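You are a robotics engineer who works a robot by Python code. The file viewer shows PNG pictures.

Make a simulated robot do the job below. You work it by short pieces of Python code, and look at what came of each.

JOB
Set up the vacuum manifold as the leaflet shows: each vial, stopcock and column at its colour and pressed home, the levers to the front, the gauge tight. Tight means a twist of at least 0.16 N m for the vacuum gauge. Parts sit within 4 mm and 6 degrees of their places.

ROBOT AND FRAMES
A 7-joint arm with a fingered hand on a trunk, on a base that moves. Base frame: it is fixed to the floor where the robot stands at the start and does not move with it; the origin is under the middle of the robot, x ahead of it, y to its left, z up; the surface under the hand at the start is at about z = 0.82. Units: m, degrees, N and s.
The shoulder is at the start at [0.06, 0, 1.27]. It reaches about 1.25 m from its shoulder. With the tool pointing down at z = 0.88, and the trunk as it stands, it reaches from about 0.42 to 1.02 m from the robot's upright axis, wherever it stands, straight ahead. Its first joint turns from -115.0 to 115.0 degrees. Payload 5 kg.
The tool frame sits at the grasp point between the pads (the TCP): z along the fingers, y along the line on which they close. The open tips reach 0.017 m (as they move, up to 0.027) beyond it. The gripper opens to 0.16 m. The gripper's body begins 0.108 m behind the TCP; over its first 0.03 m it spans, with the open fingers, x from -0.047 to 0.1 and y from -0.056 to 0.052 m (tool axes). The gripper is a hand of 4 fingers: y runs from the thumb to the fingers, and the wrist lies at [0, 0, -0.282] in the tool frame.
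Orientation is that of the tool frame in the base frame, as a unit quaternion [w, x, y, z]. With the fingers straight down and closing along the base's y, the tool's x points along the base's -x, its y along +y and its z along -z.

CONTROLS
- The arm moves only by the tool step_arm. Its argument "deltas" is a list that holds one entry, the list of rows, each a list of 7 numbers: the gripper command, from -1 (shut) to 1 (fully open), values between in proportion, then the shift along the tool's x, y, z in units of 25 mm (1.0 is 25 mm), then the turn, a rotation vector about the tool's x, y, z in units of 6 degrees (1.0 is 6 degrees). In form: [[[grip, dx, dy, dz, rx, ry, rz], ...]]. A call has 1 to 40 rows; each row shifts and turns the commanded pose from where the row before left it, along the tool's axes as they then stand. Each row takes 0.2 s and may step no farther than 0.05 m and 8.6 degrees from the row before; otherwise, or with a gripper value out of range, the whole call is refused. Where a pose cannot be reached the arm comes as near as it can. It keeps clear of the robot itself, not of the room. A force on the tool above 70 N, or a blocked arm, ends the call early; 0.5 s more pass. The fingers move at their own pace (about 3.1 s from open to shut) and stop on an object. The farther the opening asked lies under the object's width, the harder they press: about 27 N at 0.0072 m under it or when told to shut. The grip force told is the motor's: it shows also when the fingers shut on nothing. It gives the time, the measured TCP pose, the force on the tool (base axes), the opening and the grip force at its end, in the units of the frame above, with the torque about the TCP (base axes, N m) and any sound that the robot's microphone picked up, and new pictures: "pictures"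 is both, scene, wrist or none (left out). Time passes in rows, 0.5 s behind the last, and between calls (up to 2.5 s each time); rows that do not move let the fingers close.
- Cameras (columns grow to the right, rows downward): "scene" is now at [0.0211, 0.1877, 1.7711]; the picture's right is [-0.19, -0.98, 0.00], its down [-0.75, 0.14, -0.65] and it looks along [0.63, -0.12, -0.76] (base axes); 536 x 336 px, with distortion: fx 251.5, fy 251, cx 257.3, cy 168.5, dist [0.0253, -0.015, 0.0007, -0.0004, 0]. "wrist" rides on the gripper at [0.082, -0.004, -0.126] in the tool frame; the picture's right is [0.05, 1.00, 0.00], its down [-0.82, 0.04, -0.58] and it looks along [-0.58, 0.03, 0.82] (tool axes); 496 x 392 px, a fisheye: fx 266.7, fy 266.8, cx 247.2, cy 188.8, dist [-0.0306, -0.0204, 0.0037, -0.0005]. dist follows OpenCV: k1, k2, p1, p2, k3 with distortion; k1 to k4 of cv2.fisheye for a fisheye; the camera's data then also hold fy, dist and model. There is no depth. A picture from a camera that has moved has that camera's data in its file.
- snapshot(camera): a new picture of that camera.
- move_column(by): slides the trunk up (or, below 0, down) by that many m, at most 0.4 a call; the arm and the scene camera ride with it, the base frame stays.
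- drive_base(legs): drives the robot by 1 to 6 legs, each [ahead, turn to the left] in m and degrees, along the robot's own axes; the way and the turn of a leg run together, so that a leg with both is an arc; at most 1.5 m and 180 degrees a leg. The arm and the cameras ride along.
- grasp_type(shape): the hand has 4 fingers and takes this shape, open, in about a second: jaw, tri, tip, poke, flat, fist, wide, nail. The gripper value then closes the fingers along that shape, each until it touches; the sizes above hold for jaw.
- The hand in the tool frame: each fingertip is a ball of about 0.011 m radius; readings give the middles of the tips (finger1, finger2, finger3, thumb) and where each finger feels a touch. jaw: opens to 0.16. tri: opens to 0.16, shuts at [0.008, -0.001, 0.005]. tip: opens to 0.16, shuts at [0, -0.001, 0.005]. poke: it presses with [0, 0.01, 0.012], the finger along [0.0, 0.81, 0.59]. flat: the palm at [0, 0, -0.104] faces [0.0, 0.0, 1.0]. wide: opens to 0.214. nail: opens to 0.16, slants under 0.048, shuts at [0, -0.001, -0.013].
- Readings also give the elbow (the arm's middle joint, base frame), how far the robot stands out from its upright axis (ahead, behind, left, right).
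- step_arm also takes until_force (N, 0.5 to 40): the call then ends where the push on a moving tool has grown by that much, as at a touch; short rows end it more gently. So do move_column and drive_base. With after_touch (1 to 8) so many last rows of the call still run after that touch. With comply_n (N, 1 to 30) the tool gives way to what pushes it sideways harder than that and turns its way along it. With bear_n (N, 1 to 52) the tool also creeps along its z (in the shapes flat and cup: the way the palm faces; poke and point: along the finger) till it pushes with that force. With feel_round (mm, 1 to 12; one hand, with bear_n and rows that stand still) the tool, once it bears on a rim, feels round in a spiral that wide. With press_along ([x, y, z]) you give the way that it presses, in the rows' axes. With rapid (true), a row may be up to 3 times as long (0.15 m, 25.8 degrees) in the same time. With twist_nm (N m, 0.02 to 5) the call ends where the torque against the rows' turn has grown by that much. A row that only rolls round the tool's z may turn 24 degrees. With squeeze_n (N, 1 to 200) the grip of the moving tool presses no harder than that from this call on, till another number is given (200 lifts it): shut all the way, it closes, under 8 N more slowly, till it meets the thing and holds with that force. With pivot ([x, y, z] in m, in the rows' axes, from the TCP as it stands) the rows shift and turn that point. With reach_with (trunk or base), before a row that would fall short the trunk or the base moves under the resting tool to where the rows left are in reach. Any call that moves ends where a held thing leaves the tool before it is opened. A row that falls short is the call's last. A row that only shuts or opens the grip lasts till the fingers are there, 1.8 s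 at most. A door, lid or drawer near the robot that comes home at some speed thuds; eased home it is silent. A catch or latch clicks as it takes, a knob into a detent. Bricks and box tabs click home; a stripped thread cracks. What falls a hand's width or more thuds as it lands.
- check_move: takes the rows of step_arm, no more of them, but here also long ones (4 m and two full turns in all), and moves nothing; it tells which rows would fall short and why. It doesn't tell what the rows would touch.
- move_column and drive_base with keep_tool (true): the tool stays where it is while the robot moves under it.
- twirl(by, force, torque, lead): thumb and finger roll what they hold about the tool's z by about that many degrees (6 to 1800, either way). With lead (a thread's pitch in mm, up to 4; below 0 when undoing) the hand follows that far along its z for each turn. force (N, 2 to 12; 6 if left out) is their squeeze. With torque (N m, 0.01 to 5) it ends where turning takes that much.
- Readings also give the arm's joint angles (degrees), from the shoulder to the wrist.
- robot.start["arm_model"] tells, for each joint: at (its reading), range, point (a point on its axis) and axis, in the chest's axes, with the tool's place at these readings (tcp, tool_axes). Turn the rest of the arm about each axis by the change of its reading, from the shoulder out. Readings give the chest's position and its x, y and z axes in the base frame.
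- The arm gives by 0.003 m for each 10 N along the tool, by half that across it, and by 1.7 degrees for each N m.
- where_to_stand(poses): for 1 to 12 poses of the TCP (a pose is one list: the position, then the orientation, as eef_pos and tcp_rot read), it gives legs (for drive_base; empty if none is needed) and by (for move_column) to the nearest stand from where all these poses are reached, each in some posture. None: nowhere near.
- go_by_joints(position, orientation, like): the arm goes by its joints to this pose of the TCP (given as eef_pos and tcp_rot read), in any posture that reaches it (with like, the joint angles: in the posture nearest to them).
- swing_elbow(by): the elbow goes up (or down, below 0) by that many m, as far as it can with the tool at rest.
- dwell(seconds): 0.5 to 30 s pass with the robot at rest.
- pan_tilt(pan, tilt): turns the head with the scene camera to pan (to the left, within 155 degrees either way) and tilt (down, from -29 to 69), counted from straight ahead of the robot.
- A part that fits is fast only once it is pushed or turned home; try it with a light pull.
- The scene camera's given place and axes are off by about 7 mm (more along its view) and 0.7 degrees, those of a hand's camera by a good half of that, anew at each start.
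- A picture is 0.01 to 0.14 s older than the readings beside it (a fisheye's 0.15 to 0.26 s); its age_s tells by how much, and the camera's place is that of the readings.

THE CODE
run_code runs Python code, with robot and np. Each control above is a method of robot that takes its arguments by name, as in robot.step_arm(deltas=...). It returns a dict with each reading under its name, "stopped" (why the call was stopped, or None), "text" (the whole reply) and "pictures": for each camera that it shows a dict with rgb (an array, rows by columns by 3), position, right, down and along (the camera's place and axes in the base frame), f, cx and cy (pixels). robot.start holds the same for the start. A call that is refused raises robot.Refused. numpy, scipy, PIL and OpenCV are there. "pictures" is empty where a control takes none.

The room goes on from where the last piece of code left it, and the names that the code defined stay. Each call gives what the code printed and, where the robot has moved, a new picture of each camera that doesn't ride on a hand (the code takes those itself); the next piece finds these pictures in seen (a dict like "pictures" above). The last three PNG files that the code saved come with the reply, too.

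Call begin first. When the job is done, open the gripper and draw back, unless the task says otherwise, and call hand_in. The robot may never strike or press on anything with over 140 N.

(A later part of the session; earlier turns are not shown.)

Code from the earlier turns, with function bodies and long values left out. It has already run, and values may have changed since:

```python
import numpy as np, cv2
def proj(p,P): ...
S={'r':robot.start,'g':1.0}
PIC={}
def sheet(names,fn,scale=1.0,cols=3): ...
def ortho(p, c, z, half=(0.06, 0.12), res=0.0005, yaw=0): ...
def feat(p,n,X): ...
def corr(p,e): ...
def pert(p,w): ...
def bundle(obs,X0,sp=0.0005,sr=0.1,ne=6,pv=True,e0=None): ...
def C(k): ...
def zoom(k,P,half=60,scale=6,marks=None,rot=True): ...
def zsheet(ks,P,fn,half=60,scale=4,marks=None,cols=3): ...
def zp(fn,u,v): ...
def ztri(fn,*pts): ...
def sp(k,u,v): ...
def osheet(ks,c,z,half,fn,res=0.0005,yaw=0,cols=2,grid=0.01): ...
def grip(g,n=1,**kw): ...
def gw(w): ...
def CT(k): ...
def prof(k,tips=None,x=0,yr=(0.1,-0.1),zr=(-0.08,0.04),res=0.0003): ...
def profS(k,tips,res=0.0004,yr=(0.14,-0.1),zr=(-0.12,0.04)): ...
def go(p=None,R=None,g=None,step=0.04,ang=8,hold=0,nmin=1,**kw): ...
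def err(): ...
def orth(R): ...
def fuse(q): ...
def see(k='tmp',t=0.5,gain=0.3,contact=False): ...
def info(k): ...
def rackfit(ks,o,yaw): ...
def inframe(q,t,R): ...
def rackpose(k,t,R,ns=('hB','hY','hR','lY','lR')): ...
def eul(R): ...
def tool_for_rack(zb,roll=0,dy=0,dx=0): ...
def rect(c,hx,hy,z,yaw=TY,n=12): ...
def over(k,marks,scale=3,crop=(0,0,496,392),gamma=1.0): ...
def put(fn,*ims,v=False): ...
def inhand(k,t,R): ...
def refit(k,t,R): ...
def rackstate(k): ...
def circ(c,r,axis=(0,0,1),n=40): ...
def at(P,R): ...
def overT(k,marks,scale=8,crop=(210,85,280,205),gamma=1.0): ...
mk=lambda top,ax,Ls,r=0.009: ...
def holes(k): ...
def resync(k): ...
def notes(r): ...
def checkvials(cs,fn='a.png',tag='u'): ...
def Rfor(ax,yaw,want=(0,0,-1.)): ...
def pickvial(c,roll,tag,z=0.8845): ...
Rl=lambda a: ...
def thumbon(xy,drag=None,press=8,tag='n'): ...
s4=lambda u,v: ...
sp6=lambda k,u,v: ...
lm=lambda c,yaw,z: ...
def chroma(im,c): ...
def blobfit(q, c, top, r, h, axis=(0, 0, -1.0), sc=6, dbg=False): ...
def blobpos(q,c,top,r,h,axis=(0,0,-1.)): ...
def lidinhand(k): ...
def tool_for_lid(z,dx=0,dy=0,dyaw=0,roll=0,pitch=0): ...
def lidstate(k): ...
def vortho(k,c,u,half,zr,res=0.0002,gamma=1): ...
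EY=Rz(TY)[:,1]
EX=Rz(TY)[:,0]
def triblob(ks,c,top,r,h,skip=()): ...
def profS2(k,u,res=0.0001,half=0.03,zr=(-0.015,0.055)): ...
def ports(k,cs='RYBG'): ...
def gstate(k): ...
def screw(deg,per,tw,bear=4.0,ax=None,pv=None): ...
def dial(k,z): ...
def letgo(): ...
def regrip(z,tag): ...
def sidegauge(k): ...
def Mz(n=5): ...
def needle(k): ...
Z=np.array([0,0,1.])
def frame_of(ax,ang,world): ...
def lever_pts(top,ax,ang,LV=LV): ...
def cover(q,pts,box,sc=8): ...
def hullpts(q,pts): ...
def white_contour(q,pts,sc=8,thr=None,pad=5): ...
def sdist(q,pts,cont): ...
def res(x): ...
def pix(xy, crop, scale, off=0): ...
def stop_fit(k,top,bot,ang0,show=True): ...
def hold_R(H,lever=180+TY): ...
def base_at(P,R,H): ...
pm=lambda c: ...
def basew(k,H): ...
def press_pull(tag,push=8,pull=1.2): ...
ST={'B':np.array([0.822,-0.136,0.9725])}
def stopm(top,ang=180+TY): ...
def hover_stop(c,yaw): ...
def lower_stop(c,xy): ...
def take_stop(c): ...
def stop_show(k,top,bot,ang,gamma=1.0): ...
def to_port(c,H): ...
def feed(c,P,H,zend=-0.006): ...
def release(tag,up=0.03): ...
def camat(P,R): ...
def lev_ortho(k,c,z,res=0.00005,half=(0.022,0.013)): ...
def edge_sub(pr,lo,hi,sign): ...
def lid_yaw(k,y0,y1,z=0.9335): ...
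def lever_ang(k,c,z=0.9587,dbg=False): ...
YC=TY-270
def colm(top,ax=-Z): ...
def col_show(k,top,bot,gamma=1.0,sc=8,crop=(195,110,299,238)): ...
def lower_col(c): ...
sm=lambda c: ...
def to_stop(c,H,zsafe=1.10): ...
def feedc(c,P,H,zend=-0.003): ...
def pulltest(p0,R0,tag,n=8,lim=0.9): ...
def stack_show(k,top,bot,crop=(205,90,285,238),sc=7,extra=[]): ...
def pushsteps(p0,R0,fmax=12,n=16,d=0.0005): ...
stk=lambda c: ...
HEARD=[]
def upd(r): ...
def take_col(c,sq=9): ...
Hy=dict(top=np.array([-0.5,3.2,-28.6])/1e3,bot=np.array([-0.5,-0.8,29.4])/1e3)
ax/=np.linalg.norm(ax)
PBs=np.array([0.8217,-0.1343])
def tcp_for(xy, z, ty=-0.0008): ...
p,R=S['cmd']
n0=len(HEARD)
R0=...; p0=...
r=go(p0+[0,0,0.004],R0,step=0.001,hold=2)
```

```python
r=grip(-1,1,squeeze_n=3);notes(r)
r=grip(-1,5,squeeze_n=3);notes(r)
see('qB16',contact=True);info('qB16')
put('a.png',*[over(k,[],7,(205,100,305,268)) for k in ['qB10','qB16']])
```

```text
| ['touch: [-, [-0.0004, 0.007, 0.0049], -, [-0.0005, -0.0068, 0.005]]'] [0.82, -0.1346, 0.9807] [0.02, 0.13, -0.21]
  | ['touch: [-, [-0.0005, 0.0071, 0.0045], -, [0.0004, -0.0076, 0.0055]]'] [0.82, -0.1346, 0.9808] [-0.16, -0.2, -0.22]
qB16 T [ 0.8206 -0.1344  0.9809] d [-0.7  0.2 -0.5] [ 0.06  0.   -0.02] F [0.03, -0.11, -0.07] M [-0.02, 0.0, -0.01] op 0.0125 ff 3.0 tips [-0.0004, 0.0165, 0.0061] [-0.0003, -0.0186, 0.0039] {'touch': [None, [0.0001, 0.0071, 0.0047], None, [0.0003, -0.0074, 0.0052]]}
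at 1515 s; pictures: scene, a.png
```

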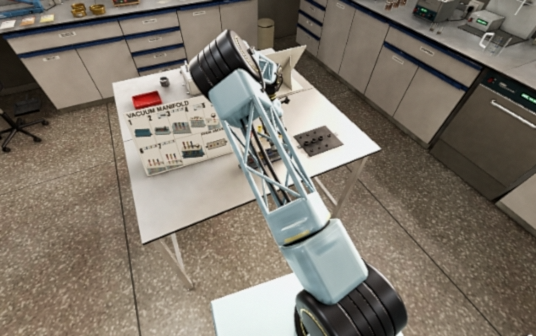

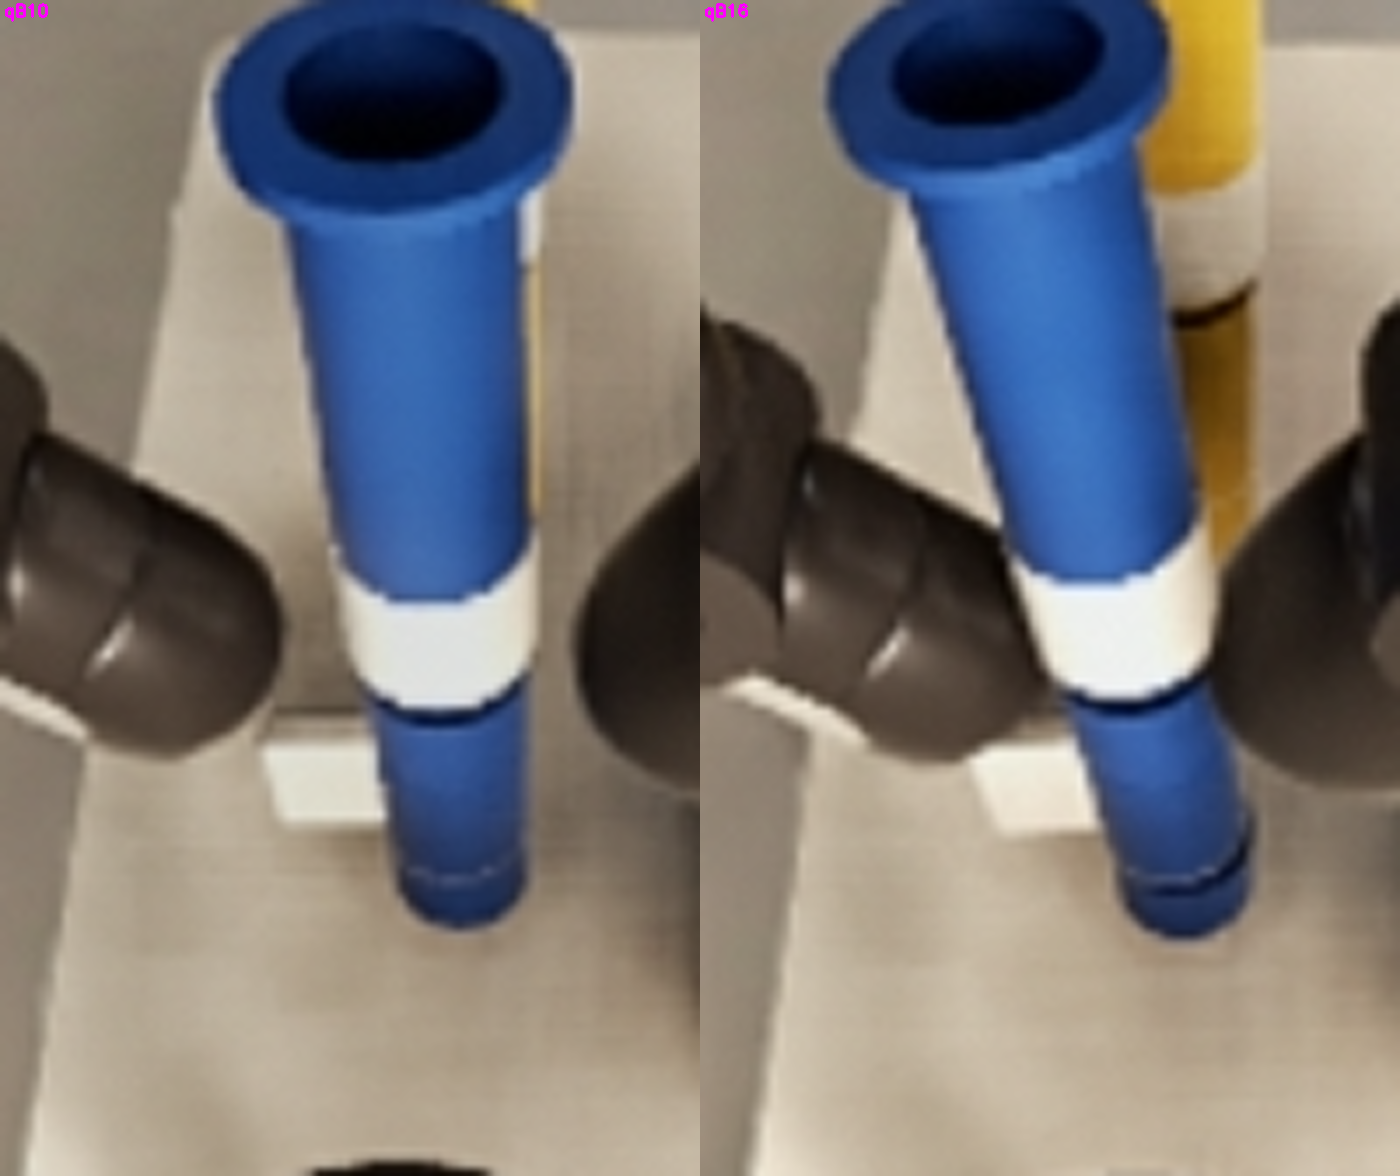

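```python
p,R=S['cmd']
r=go(p+EX*0.0030-EY*0.0005,R,step=0.0007,hold=2);notes(r)
see('qB17',contact=True);info('qB17')
r=grip(gw(0.021),4);notes(r)
see('qB18');info('qB18')
put('a.png',*[over(k,[],7,(205,100,295,268)) for k in ['qB10','qB17','qB18']])
```

```text
| ['touch: [-, [0.0003, 0.0068, 0.0044], -, [-0.0001, -0.0078, 0.0036]]'] [0.8221, -0.1353, 0.9795] [-0.45, 0.5, -0.05]
qB17 T [ 0.8221 -0.135   0.98  ] d [-2.3 -0.3 -1.4] [ 0.08  0.02 -0.03] F [-0.18, -0.01, -0.07] M [0.02, 0.01, 0.02] op 0.0126 ff 2.2 tips [-0.0002, 0.0149, 0.0061] [-0.0003, -0.0186, 0.0039] {'touch': [None, [0.0005, 0.007, 0.0042], None, [0.0002, -0.0077, 0.0049]]}
  | [] [0.8221, -0.1353, 0.9796] [0.17, 0.23, 0.07]
qB18 T [ 0.823  -0.1349  0.9805] d [-2.3 -0.3 -1.4] [ 0.08  0.   -0.04] F [-0.16, -0.04, -0.11] M [0.02, 0.03, 0.02] op 0.0202 ff 0.1 tips [-0.0001, 0.0211, 0.0052] [0.0, -0.0229, 0.0046] {}
at 1519 s; pictures: scene, a.png
```

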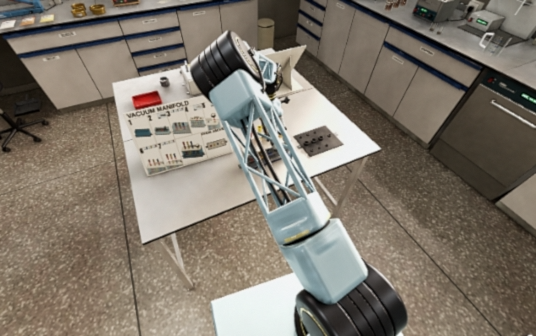

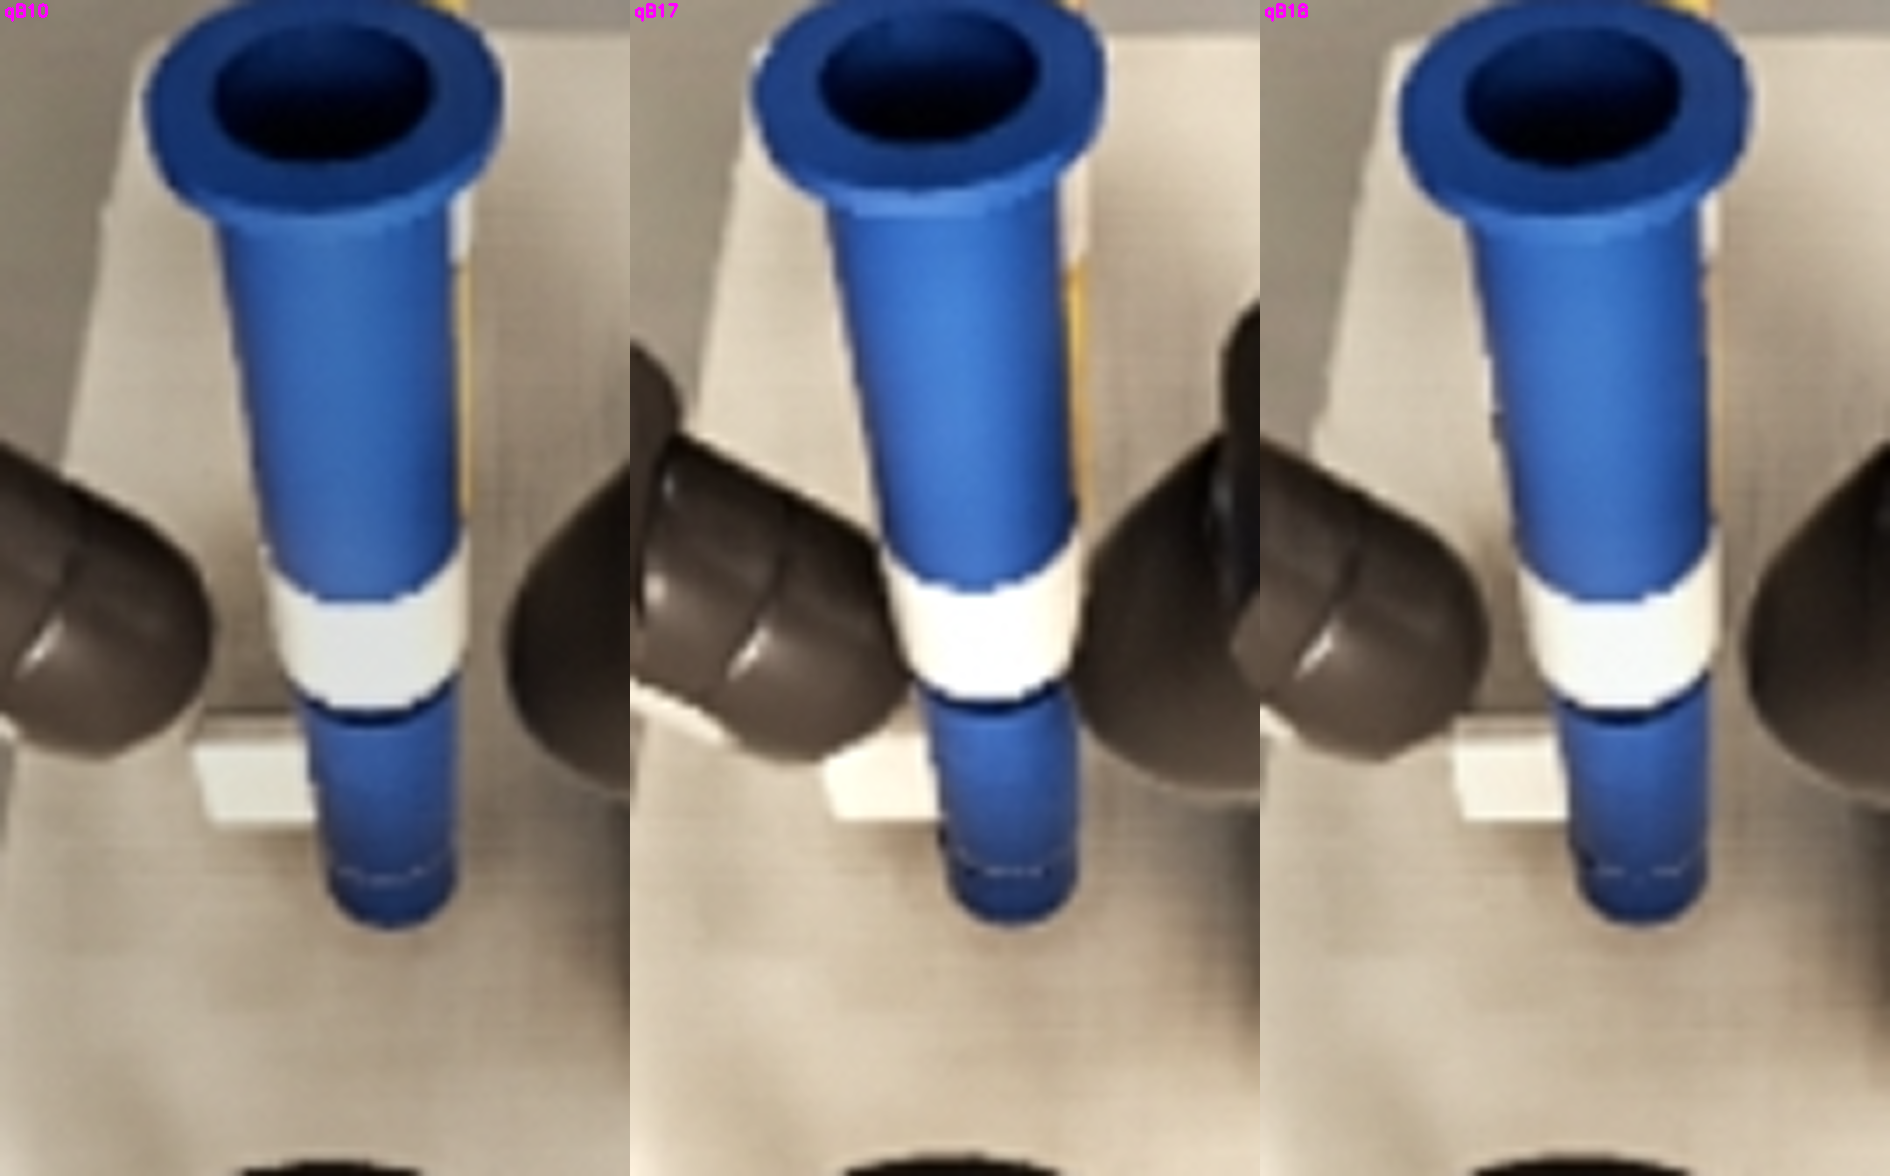

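```python
r=grip(-1,1,squeeze_n=2);notes(r)
r=grip(-1,5,squeeze_n=2);notes(r)
see('qB19',contact=True);info('qB19')
p0,R0=S['cmd']
pushsteps(p0,R0,fmax=5,n=14)
see('qB20',contact=True);info('qB20')
put('a.png',*[over(k,[],7,(205,100,295,268)) for k in ['qB18','qB19','qB20']])
```

```text
| ['touch: [-, [0.0001, 0.0081, 0.0056], -, [0.0007, -0.0064, 0.0052]]'] [0.8222, -0.1353, 0.9796] [0.11, 0.02, 0.11]
  | ['touch: [-, [0.0005, 0.0082, 0.0054], -, [0.0003, -0.0071, 0.0048]]'] [0.8221, -0.1353, 0.9796] [0.11, 0.14, 0.23]
qB19 T [ 0.8222 -0.1349  0.98  ] d [-1.5 -0.1 -1. ] [ 0.06 -0.   -0.02] F [-0.25, -0.35, 0.17] M [0.02, -0.01, 0.02] op 0.0103 ff 2.3 tips [-0.0003, 0.0157, 0.0052] [-0.0002, -0.018, 0.0041] {'touch': [None, [0.0, 0.0084, 0.0045], None, [-0.0004, -0.0075, 0.0048]]}
0.5 [0.8223, -0.1352, 0.9795] [0.18, 0.33, 0.12] []
1.0 [0.8223, -0.1352, 0.9795] [0.04, 0.28, -0.32] []
1.5 [0.8218, -0.1348, 0.9791] [0.36, -0.16, 1.18] []
2.0 [0.8243, -0.135, 0.9788] [0.43, 0.07, 1.98] []
2.5 [0.8244, -0.1349, 0.9783] [0.91, -0.45, 2.39] []
   !!! 1527.4 ['heard: snap']
3.0 [0.8245, -0.1326, 0.9787] [0.32, -0.26, 2.36] ['heard: snap']
qB20 T [ 0.8241 -0.1335  0.9791] d [0.4 1.3 1.1] [-0.08 -0.07 -0.09] F [1.1, -0.54, 3.08] M [-0.01, -0.02, 0.04] op 0.0098 ff 2.3 tips [-0.0003, 0.0157, 0.0052] [-0.0002, -0.018, 0.0041] {'touch': [None, [0.0004, 0.0083, 0.0059], None, [0.0004, -0.007, 0.0039]]}
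at 1528 s; pictures: scene, a.png
```

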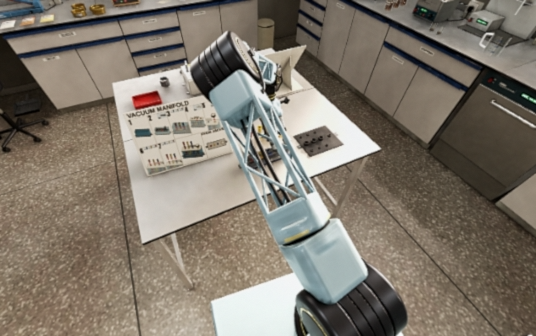

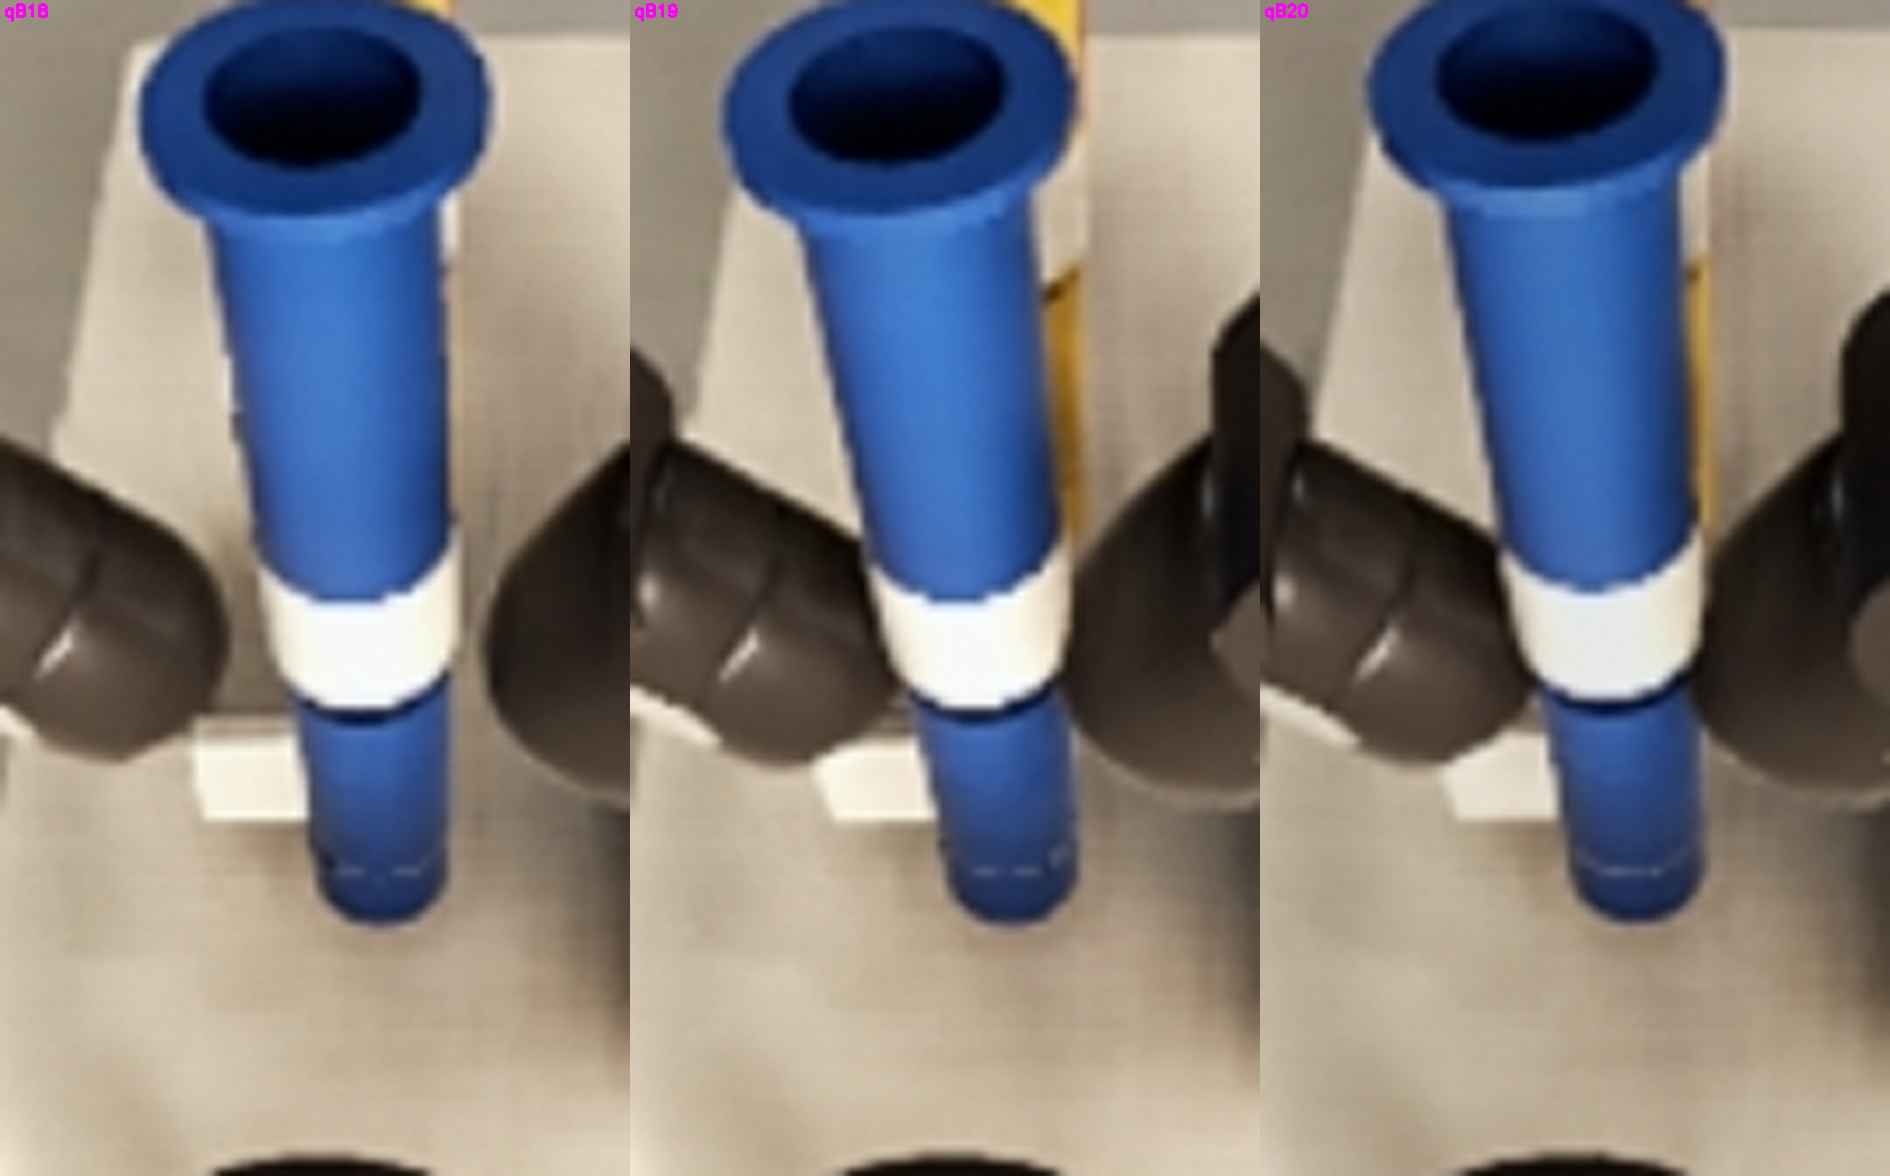

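```python
resync('qB20')
p,R=S['cmd']
go(p+[0,0,0.0005],R,hold=2)
r=grip(gw(0.024),4);notes(r)
def stack_in_tool(k,c):
    q=CT(k);t,Rm=PIC[k]['T'];ax=Rm.T@(-Z);top=Rm.T@(np.array([*ST[c][:2],1.033])-t)
    uv=proj(q,top);u,v=np.round(uv).astype(int);im=q['rgb'][v-22:v+23,u-28:u+29].astype(float)
    return top,ax
def pull_stack(c,tag,sq=4,lim=0.9):
    r=grip(-1,1,squeeze_n=sq);r=grip(-1,5,squeeze_n=sq);notes(r)
    see(tag+'a',contact=True);info(tag+'a')
    p0,R0=S['cmd'];ok=False
    for i in range(1,13):
        r=go(p0+[0,0,0.0004*i],R0,hold=5);f=r['mean force'];print('  up',round(0.4*i,1),r['eef_pos'],f)
        if f[2]<-lim: ok=True;break
    see(tag+'b',t=1.5,contact=True);info(tag+'b')
    for j in range(i-1,-4,-1):
        r=go(p0+[0,0,0.0004*j],R0,hold=3)
        if r['mean force'][2]>0.2: break
    notes(r)
    r=grip(gw(0.026),4);notes(r);see(tag+'c');print('held' if ok else 'NO RESISTANCE')
r=go([p[0],p[1],1.0035],R,step=0.003,until_force=2);notes(r)
see('tB0');see('tB0')
put('a.png',col_show('tB0',Hy['top']*1e3,Hy['bot']*1e3,crop=(205,90,285,238),sc=7))
```

```text
| [] [0.8245, -0.1325, 0.9784] [0.34, -0.16, 1.06]
  | [] [0.8241, -0.1345, 1.0021] [-0.9, -0.6, 0.6]
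at 1534 s; pictures: scene, a.png
```

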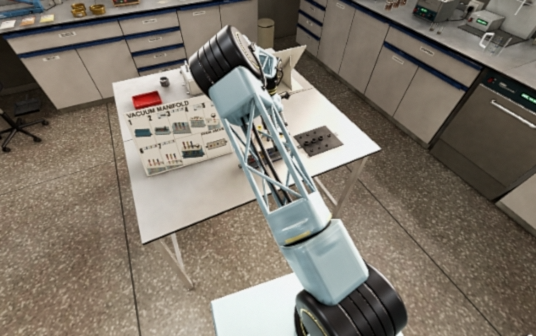

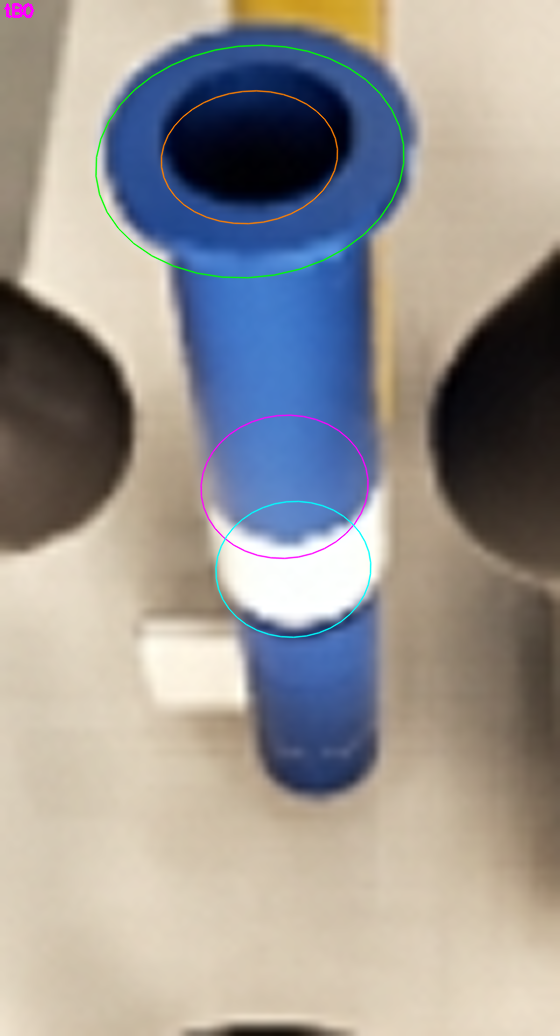

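```python
p,R=S['cmd'];go(p+R@np.array([-0.0007,-0.0006,0]),R,hold=2)
pull_stack('B','tB1')
put('a.png',*[over(k,[],7,(205,90,285,238)) for k in ['tB1a','tB1b','tB1c']])
```

```text
!!! 1535.3 ['heard: pop']
  | ['touch: [-, [-0.0001, 0.0067, 0.0056], -, [-0.0007, -0.0074, 0.0052]]'] [0.8249, -0.1336, 1.002] [-0.02, 0.06, -0.1]
tB1a T [ 0.8241 -0.1335  1.0021] d [-0.6 -0.3 -0.6] [0.01 0.01 0.03] F [0.04, 0.13, 0.03] M [0.04, 0.02, -0.01] op 0.0092 ff 3.6 tips [0.0002, 0.0153, 0.0066] [-0.0001, -0.0183, 0.0039] {'touch': [None, [0.0006, 0.0072, 0.0064], None, [-0.0002, -0.0074, 0.0059]]}
  up 0.4 [0.8244, -0.1343, 1.0021] [-0.09, 0.2, -0.01]
  up 0.8 [0.8244, -0.1343, 1.0021] [-0.31, -0.23, -0.18]
  up 1.2 [0.8239, -0.1334, 1.0036] [-0.2, -0.03, -0.15]
  up 1.6 [0.8239, -0.1334, 1.0036] [-0.29, -0.2, -0.09]
  up 2.0 [0.8239, -0.1334, 1.0036] [-0.07, 0.09, -0.1]
  up 2.4 [0.8245, -0.1341, 1.0032] [0.05, -0.04, 0.2]
  up 2.8 [0.8245, -0.1341, 1.0032] [-0.36, 0.2, -0.05]
  up 3.2 [0.8242, -0.1345, 1.0047] [-0.13, 0.22, -0.03]
  up 3.6 [0.8251, -0.1331, 1.0058] [-0.13, -0.06, -0.42]
  up 4.0 [0.8251, -0.1331, 1.0058] [-0.21, -0.35, -0.13]
  up 4.4 [0.8251, -0.1331, 1.0058] [-0.34, -0.24, -0.12]
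  up 4.8 [0.8256, -0.133, 1.0072] [-0.03, -0.04, 0.09]
tB1b T [ 0.8247 -0.134   1.0067] d [-0.  -0.7 -0.8] [-0.05  0.09  0.01] F [-0.03, 0.02, -0.17] M [0.02, 0.0, 0.0] op 0.0092 ff 4.5 tips [0.0002, 0.0153, 0.0066] [-0.0001, -0.0183, 0.0039] {'touch': [None, [0.0003, 0.0068, 0.0062], None, [0.0, -0.0086, 0.0047]]}
  | ['touch: [-, [-0.0002, 0.0067, 0.006], -, [0.0003, -0.0067, 0.0051]]'] [0.8256, -0.133, 1.0072] [-0.43, -0.07, 0.54]
  | [] [0.8257, -0.133, 1.0072] [0.06, 0.02, 0.04]
NO RESISTANCE
at 1558 s; pictures: scene, a.png
```

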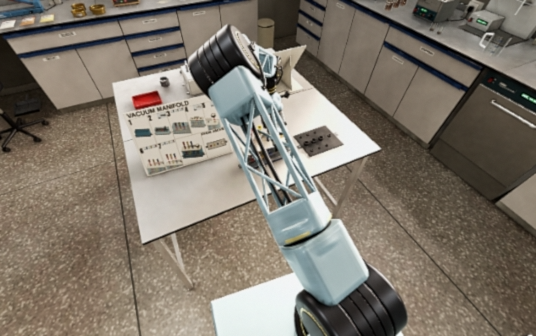

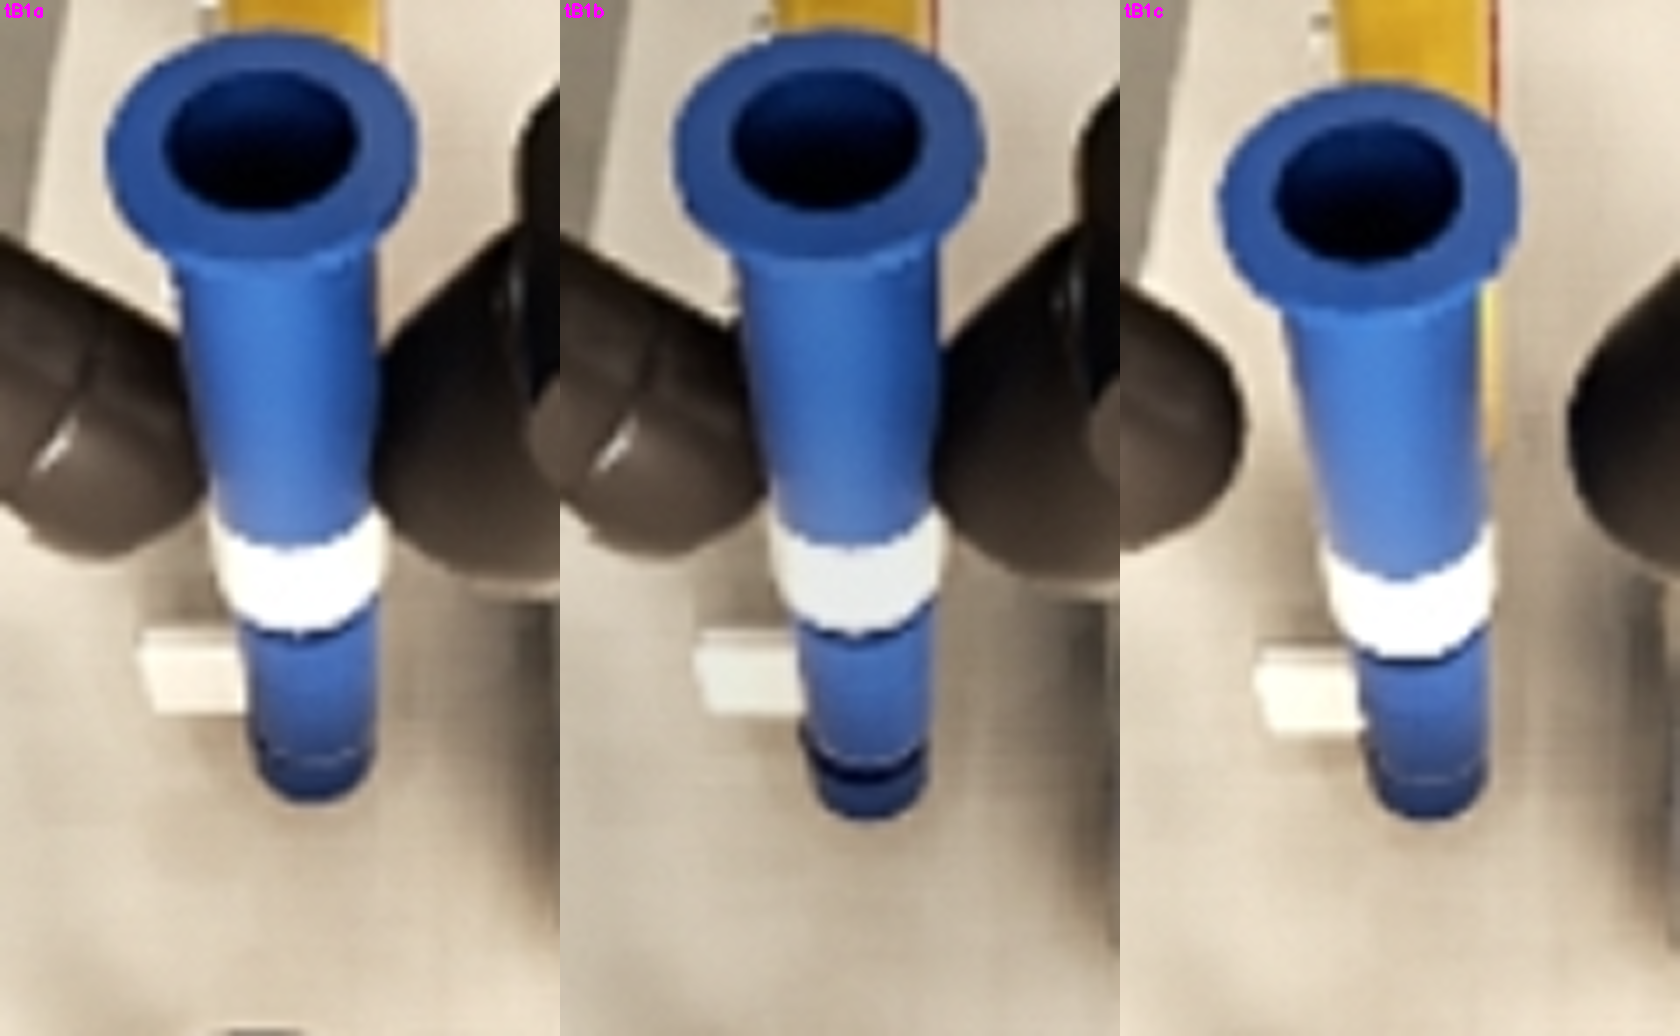

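```python
p,R=S['cmd']
r=go([p[0],p[1],0.9805],R,g=gw(0.024),step=0.003,until_force=1.5);notes(r)
see('qB21');see('qB21');info('qB21')
put('a.png',*[over(k,[],7,(205,100,295,268)) for k in ['qB18','qB20','qB21']])
```

```text
| [] [0.8245, -0.1332, 0.9807] [-0.6, 0.7, -0.3]
qB21 T [ 0.8242 -0.1341  0.9796] d [-0.5 -0.6 -0.8] [0.   0.08 0.02] F [-0.1, 0.34, -0.02] M [-0.05, -0.01, 0.02] op 0.0232 ff 0.1 tips [-0.0006, 0.0221, 0.0057] [0.0, -0.0248, 0.004] {}
at 1562 s; pictures: scene, a.png
```

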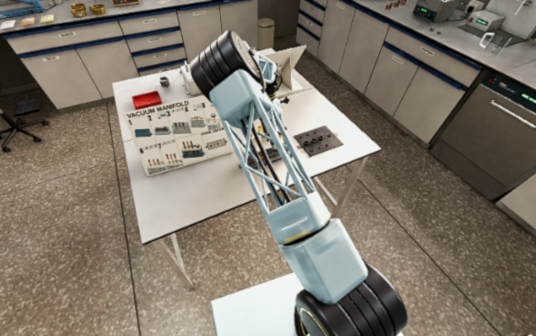

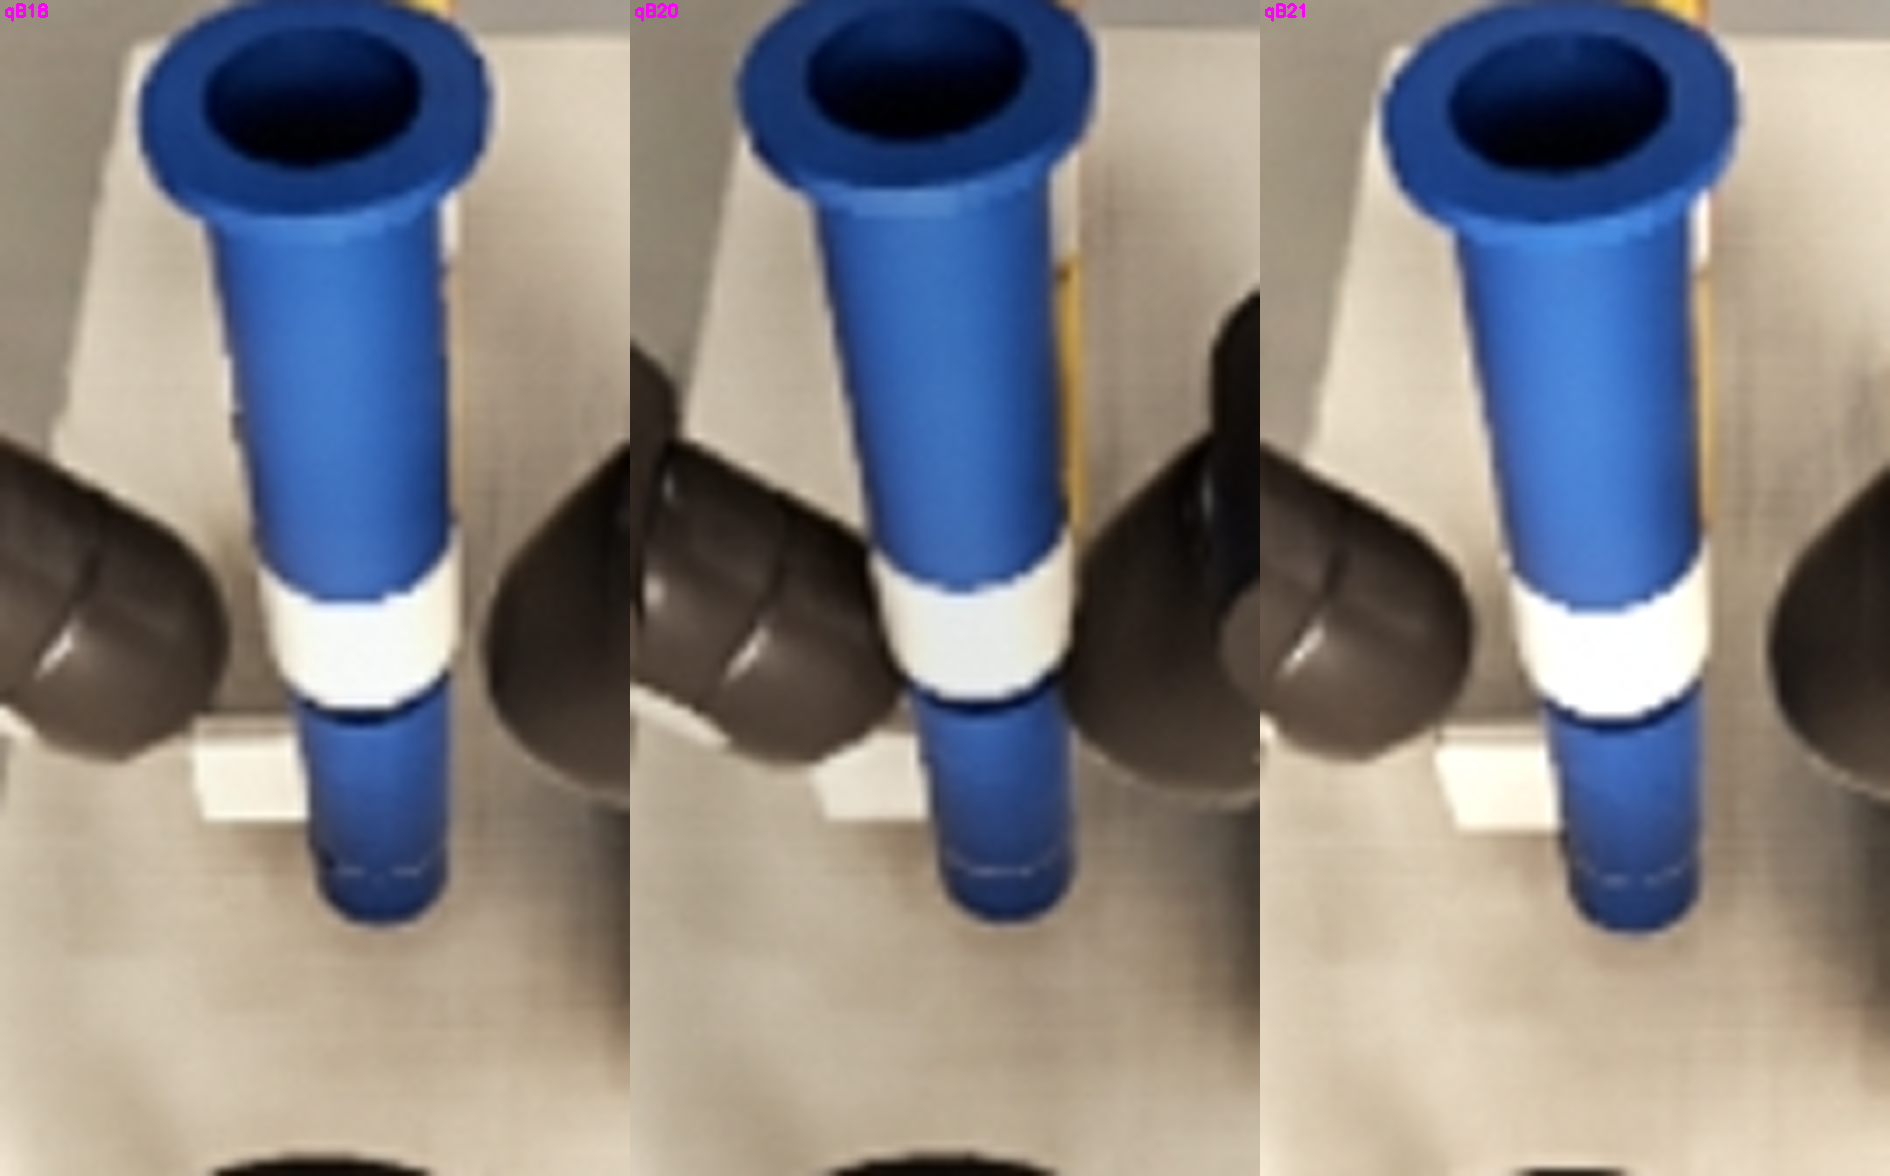

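```python
r=grip(-1,1,squeeze_n=2);notes(r)
r=grip(-1,5,squeeze_n=2);notes(r)
see('qB22',contact=True);info('qB22')
p0,R0=S['cmd']
pushsteps(p0,R0,fmax=5,n=14)
see('qB23',contact=True);info('qB23')
put('a.png',*[over(k,[],7,(205,100,295,268)) for k in ['qB21','qB22','qB23']])
```

```text
| ['touch: [-, [0.0005, 0.0068, 0.0044], -, [0.0001, -0.0067, 0.0038]]'] [0.8245, -0.1349, 0.9788] [-0.03, -0.12, 0.11]
  | ['touch: [-, [0.0004, 0.0068, 0.0052], -, [0.0001, -0.0074, 0.0036]]'] [0.8246, -0.1349, 0.9789] [0.28, -0.07, 0.01]
qB22 T [ 0.8241 -0.1344  0.9792] d [-0.2 -0.4 -0.7] [-0.    0.05  0.01] F [-0.02, -0.16, 0.14] M [0.0, 0.01, 0.02] op 0.0114 ff 2.0 tips [-0.0002, 0.0158, 0.0056] [0.0005, -0.0178, 0.0045] {'touch': [None, [0.0003, 0.0064, 0.0055], None, [0.0002, -0.0066, 0.004]]}
0.5 [0.8247, -0.1348, 0.9787] [-0.01, -0.26, 0.02] []
1.0 [0.8249, -0.1347, 0.9786] [0.17, -0.31, -0.04] []
1.5 [0.825, -0.1345, 0.9782] [0.07, -0.06, 1.33] []
2.0 [0.825, -0.1344, 0.9782] [-0.57, 0.01, 1.41] []
2.5 [0.825, -0.1344, 0.9777] [-0.86, -0.25, 2.29] []
   !!! 1570.0 ['heard: snap']
3.0 [0.8239, -0.1344, 0.979] [-0.65, -0.45, 2.59] ['heard: snap']
qB23 T [ 0.8243 -0.1346  0.9783] d [-0.1 -0.7  1.4] [ 0.01  0.01 -0.02] F [-0.87, -0.51, 2.82] M [0.0, 0.04, 0.04] op 0.0122 ff 1.8 tips [-0.0002, 0.0158, 0.0056] [0.0005, -0.0178, 0.0045] {'touch': [None, [0.0016, 0.0095, 0.0087], None, [0.0002, -0.007, 0.0036]]}
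at 1571 s; pictures: scene, a.png
```

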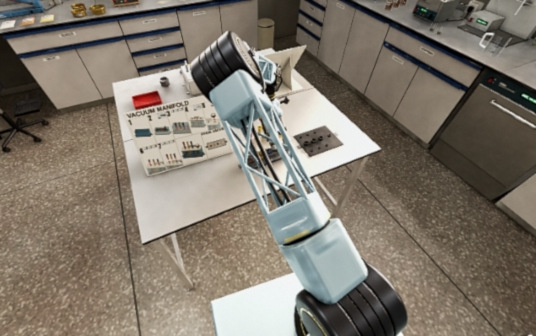

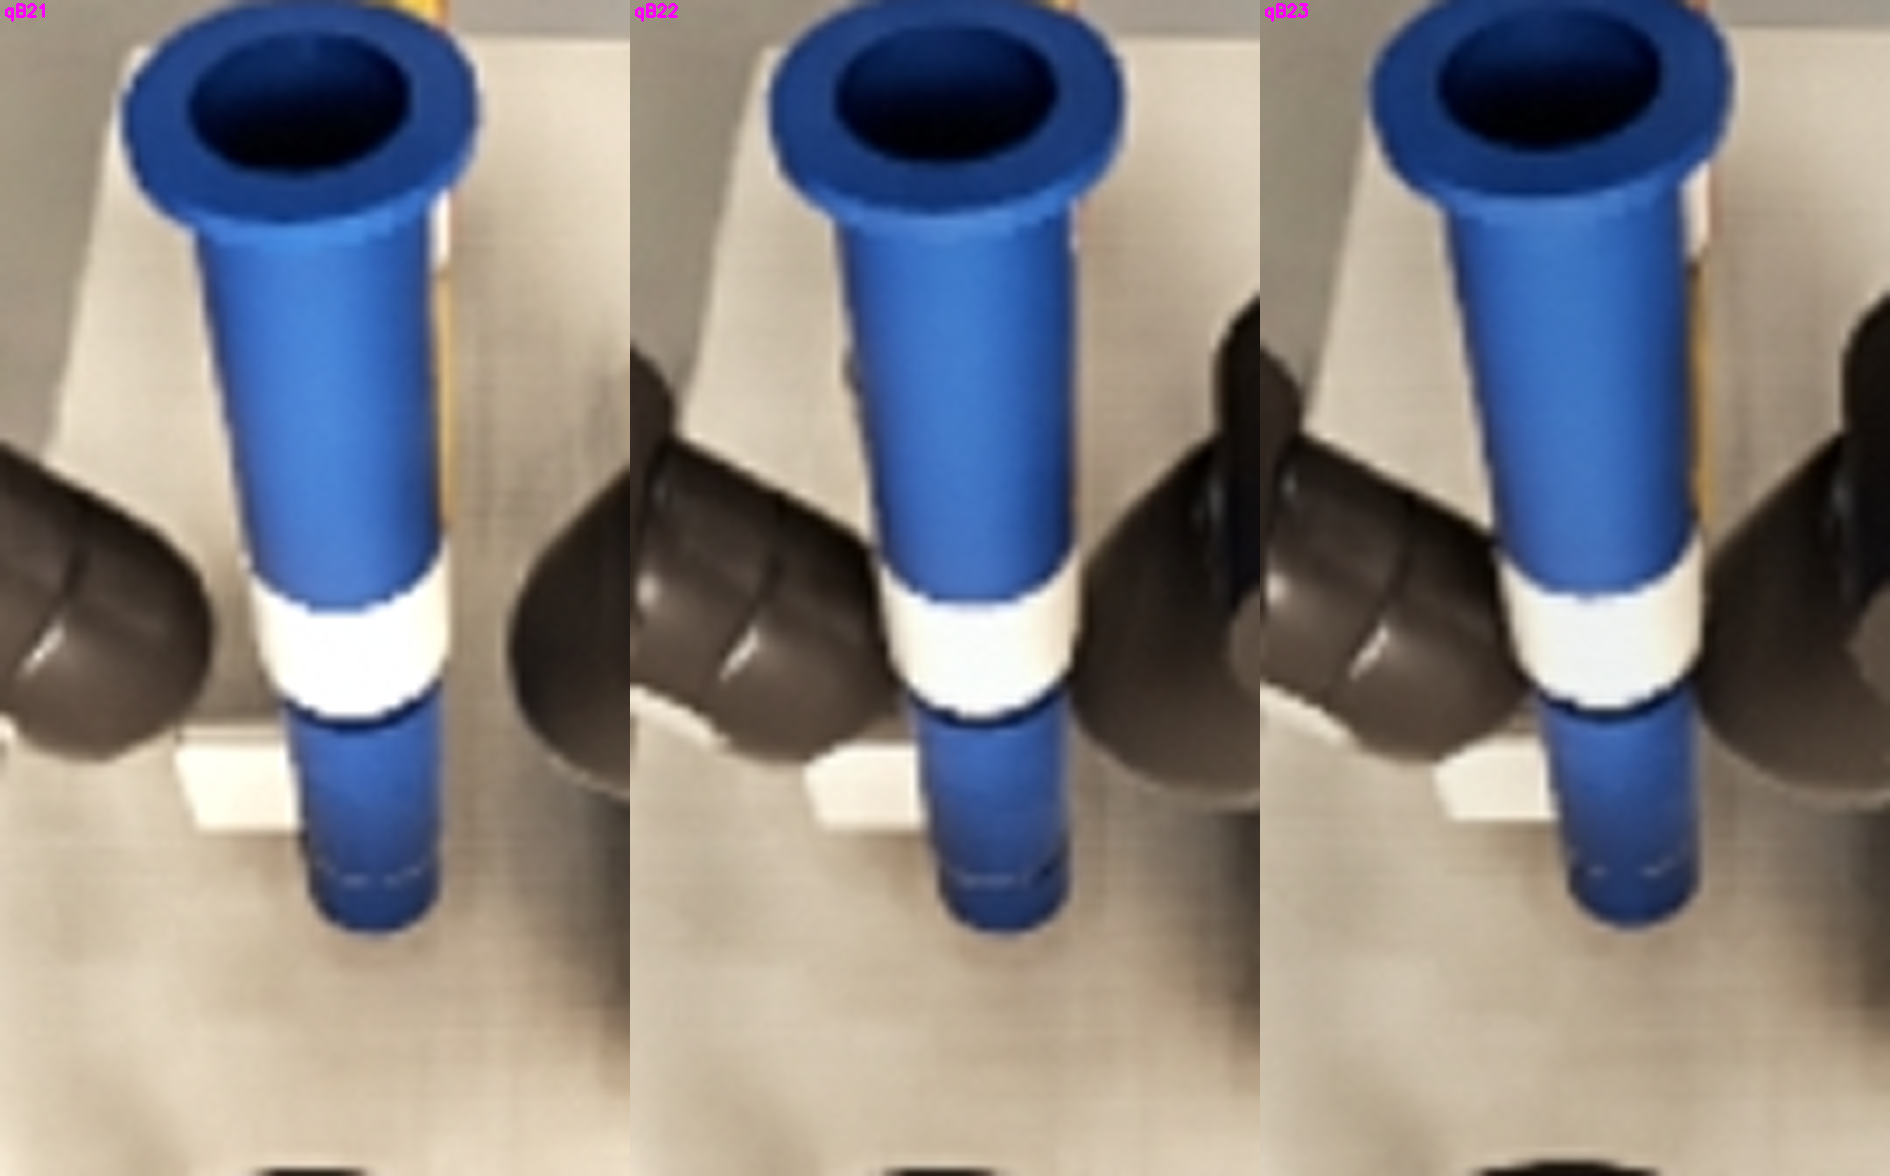

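```python
def low_pull(tag,lim=0.7,n=14):
    p0,R0=S['cmd'];ok=False;n0=len(HEARD)
    for i in range(1,n+1):
        r=go(p0+[0,0,0.0005*i],R0,hold=5);f=r['mean force'];print('  up',round(0.5*i,1),r['eef_pos'],f)
        if f[2]<-lim: ok=True;break
        if len(HEARD)>n0: break
    see(tag,t=1.5,contact=True);info(tag)
    for j in range(i-1,-6,-1):
        r=go(p0+[0,0,0.0005*j],R0,hold=4);print('  down',round(0.5*j,1),r['eef_pos'],r['mean force'])
        if r['mean force'][2]>0.35: break
    print('held' if ok and len(HEARD)==n0 else 'NOT HELD')
    return ok and len(HEARD)==n0
ok=low_pull('qB24')
if ok:
    r=grip(gw(0.024),4);notes(r)
see('qB25',contact=True)
put('a.png',*[over(k,[],7,(205,100,295,268)) for k in ['qB23','qB24','qB25']])
```

```text
up 0.5 [0.8239, -0.1344, 0.979] [-0.82, -0.39, 3.07]
  up 1.0 [0.8239, -0.1343, 0.9792] [-0.52, -0.27, 0.95]
  up 1.5 [0.8239, -0.1343, 0.9793] [-0.68, -0.05, 0.43]
  up 2.0 [0.8237, -0.1339, 0.9786] [-0.54, -0.09, -0.04]
  up 2.5 [0.8238, -0.1339, 0.979] [-0.62, -0.26, 0.26]
  up 3.0 [0.8238, -0.1339, 0.979] [-0.7, -0.18, -0.04]
  up 3.5 [0.8239, -0.1343, 0.9803] [-0.63, -0.23, 0.08]
  up 4.0 [0.8239, -0.1343, 0.9806] [-0.62, -0.05, -0.1]
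  up 4.5 [0.8247, -0.1345, 0.9796] [-0.51, -0.01, 0.14]
  up 5.0 [0.8247, -0.1345, 0.9796] [-0.72, 0.22, 0.22]
  up 5.5 [0.8249, -0.1345, 0.98] [-0.59, 0.02, -0.08]
  up 6.0 [0.8249, -0.1345, 0.98] [-1.05, -0.24, -0.23]
  up 6.5 [0.8244, -0.1328, 0.9834] [-0.69, 0.11, -1.73]
qB24 T [ 0.8245 -0.133   0.9832] d [ 0.1  0.9 -0.2] [ 0.09 -0.13 -0.01] F [-0.54, -0.12, -1.84] M [0.01, -0.01, -0.01] op 0.0121 ff 2.2 tips [0.0002, 0.0173, 0.0064] [0.0005, -0.0178, 0.0045] {'touch': [None, [-0.0004, 0.0081, 0.0066], None, [-0.0004, -0.0058, 0.0038]]}
  down 6.0 [0.8244, -0.1328, 0.9834] [-0.7, -0.29, -1.53]
  down 5.5 [0.8244, -0.1328, 0.9829] [-1.13, 0.15, -1.18]
  down 5.0 [0.8244, -0.1328, 0.9829] [-0.96, -0.71, -0.8]
  down 4.5 [0.8248, -0.1337, 0.9816] [-0.54, 0.41, -0.03]
  down 4.0 [0.8243, -0.1331, 0.98] [0.69, -0.07, 1.77]
held
  | [] [0.824, -0.1331, 0.9806] [0.21, -0.07, 0.35]
at 1597 s; pictures: scene, a.png
```

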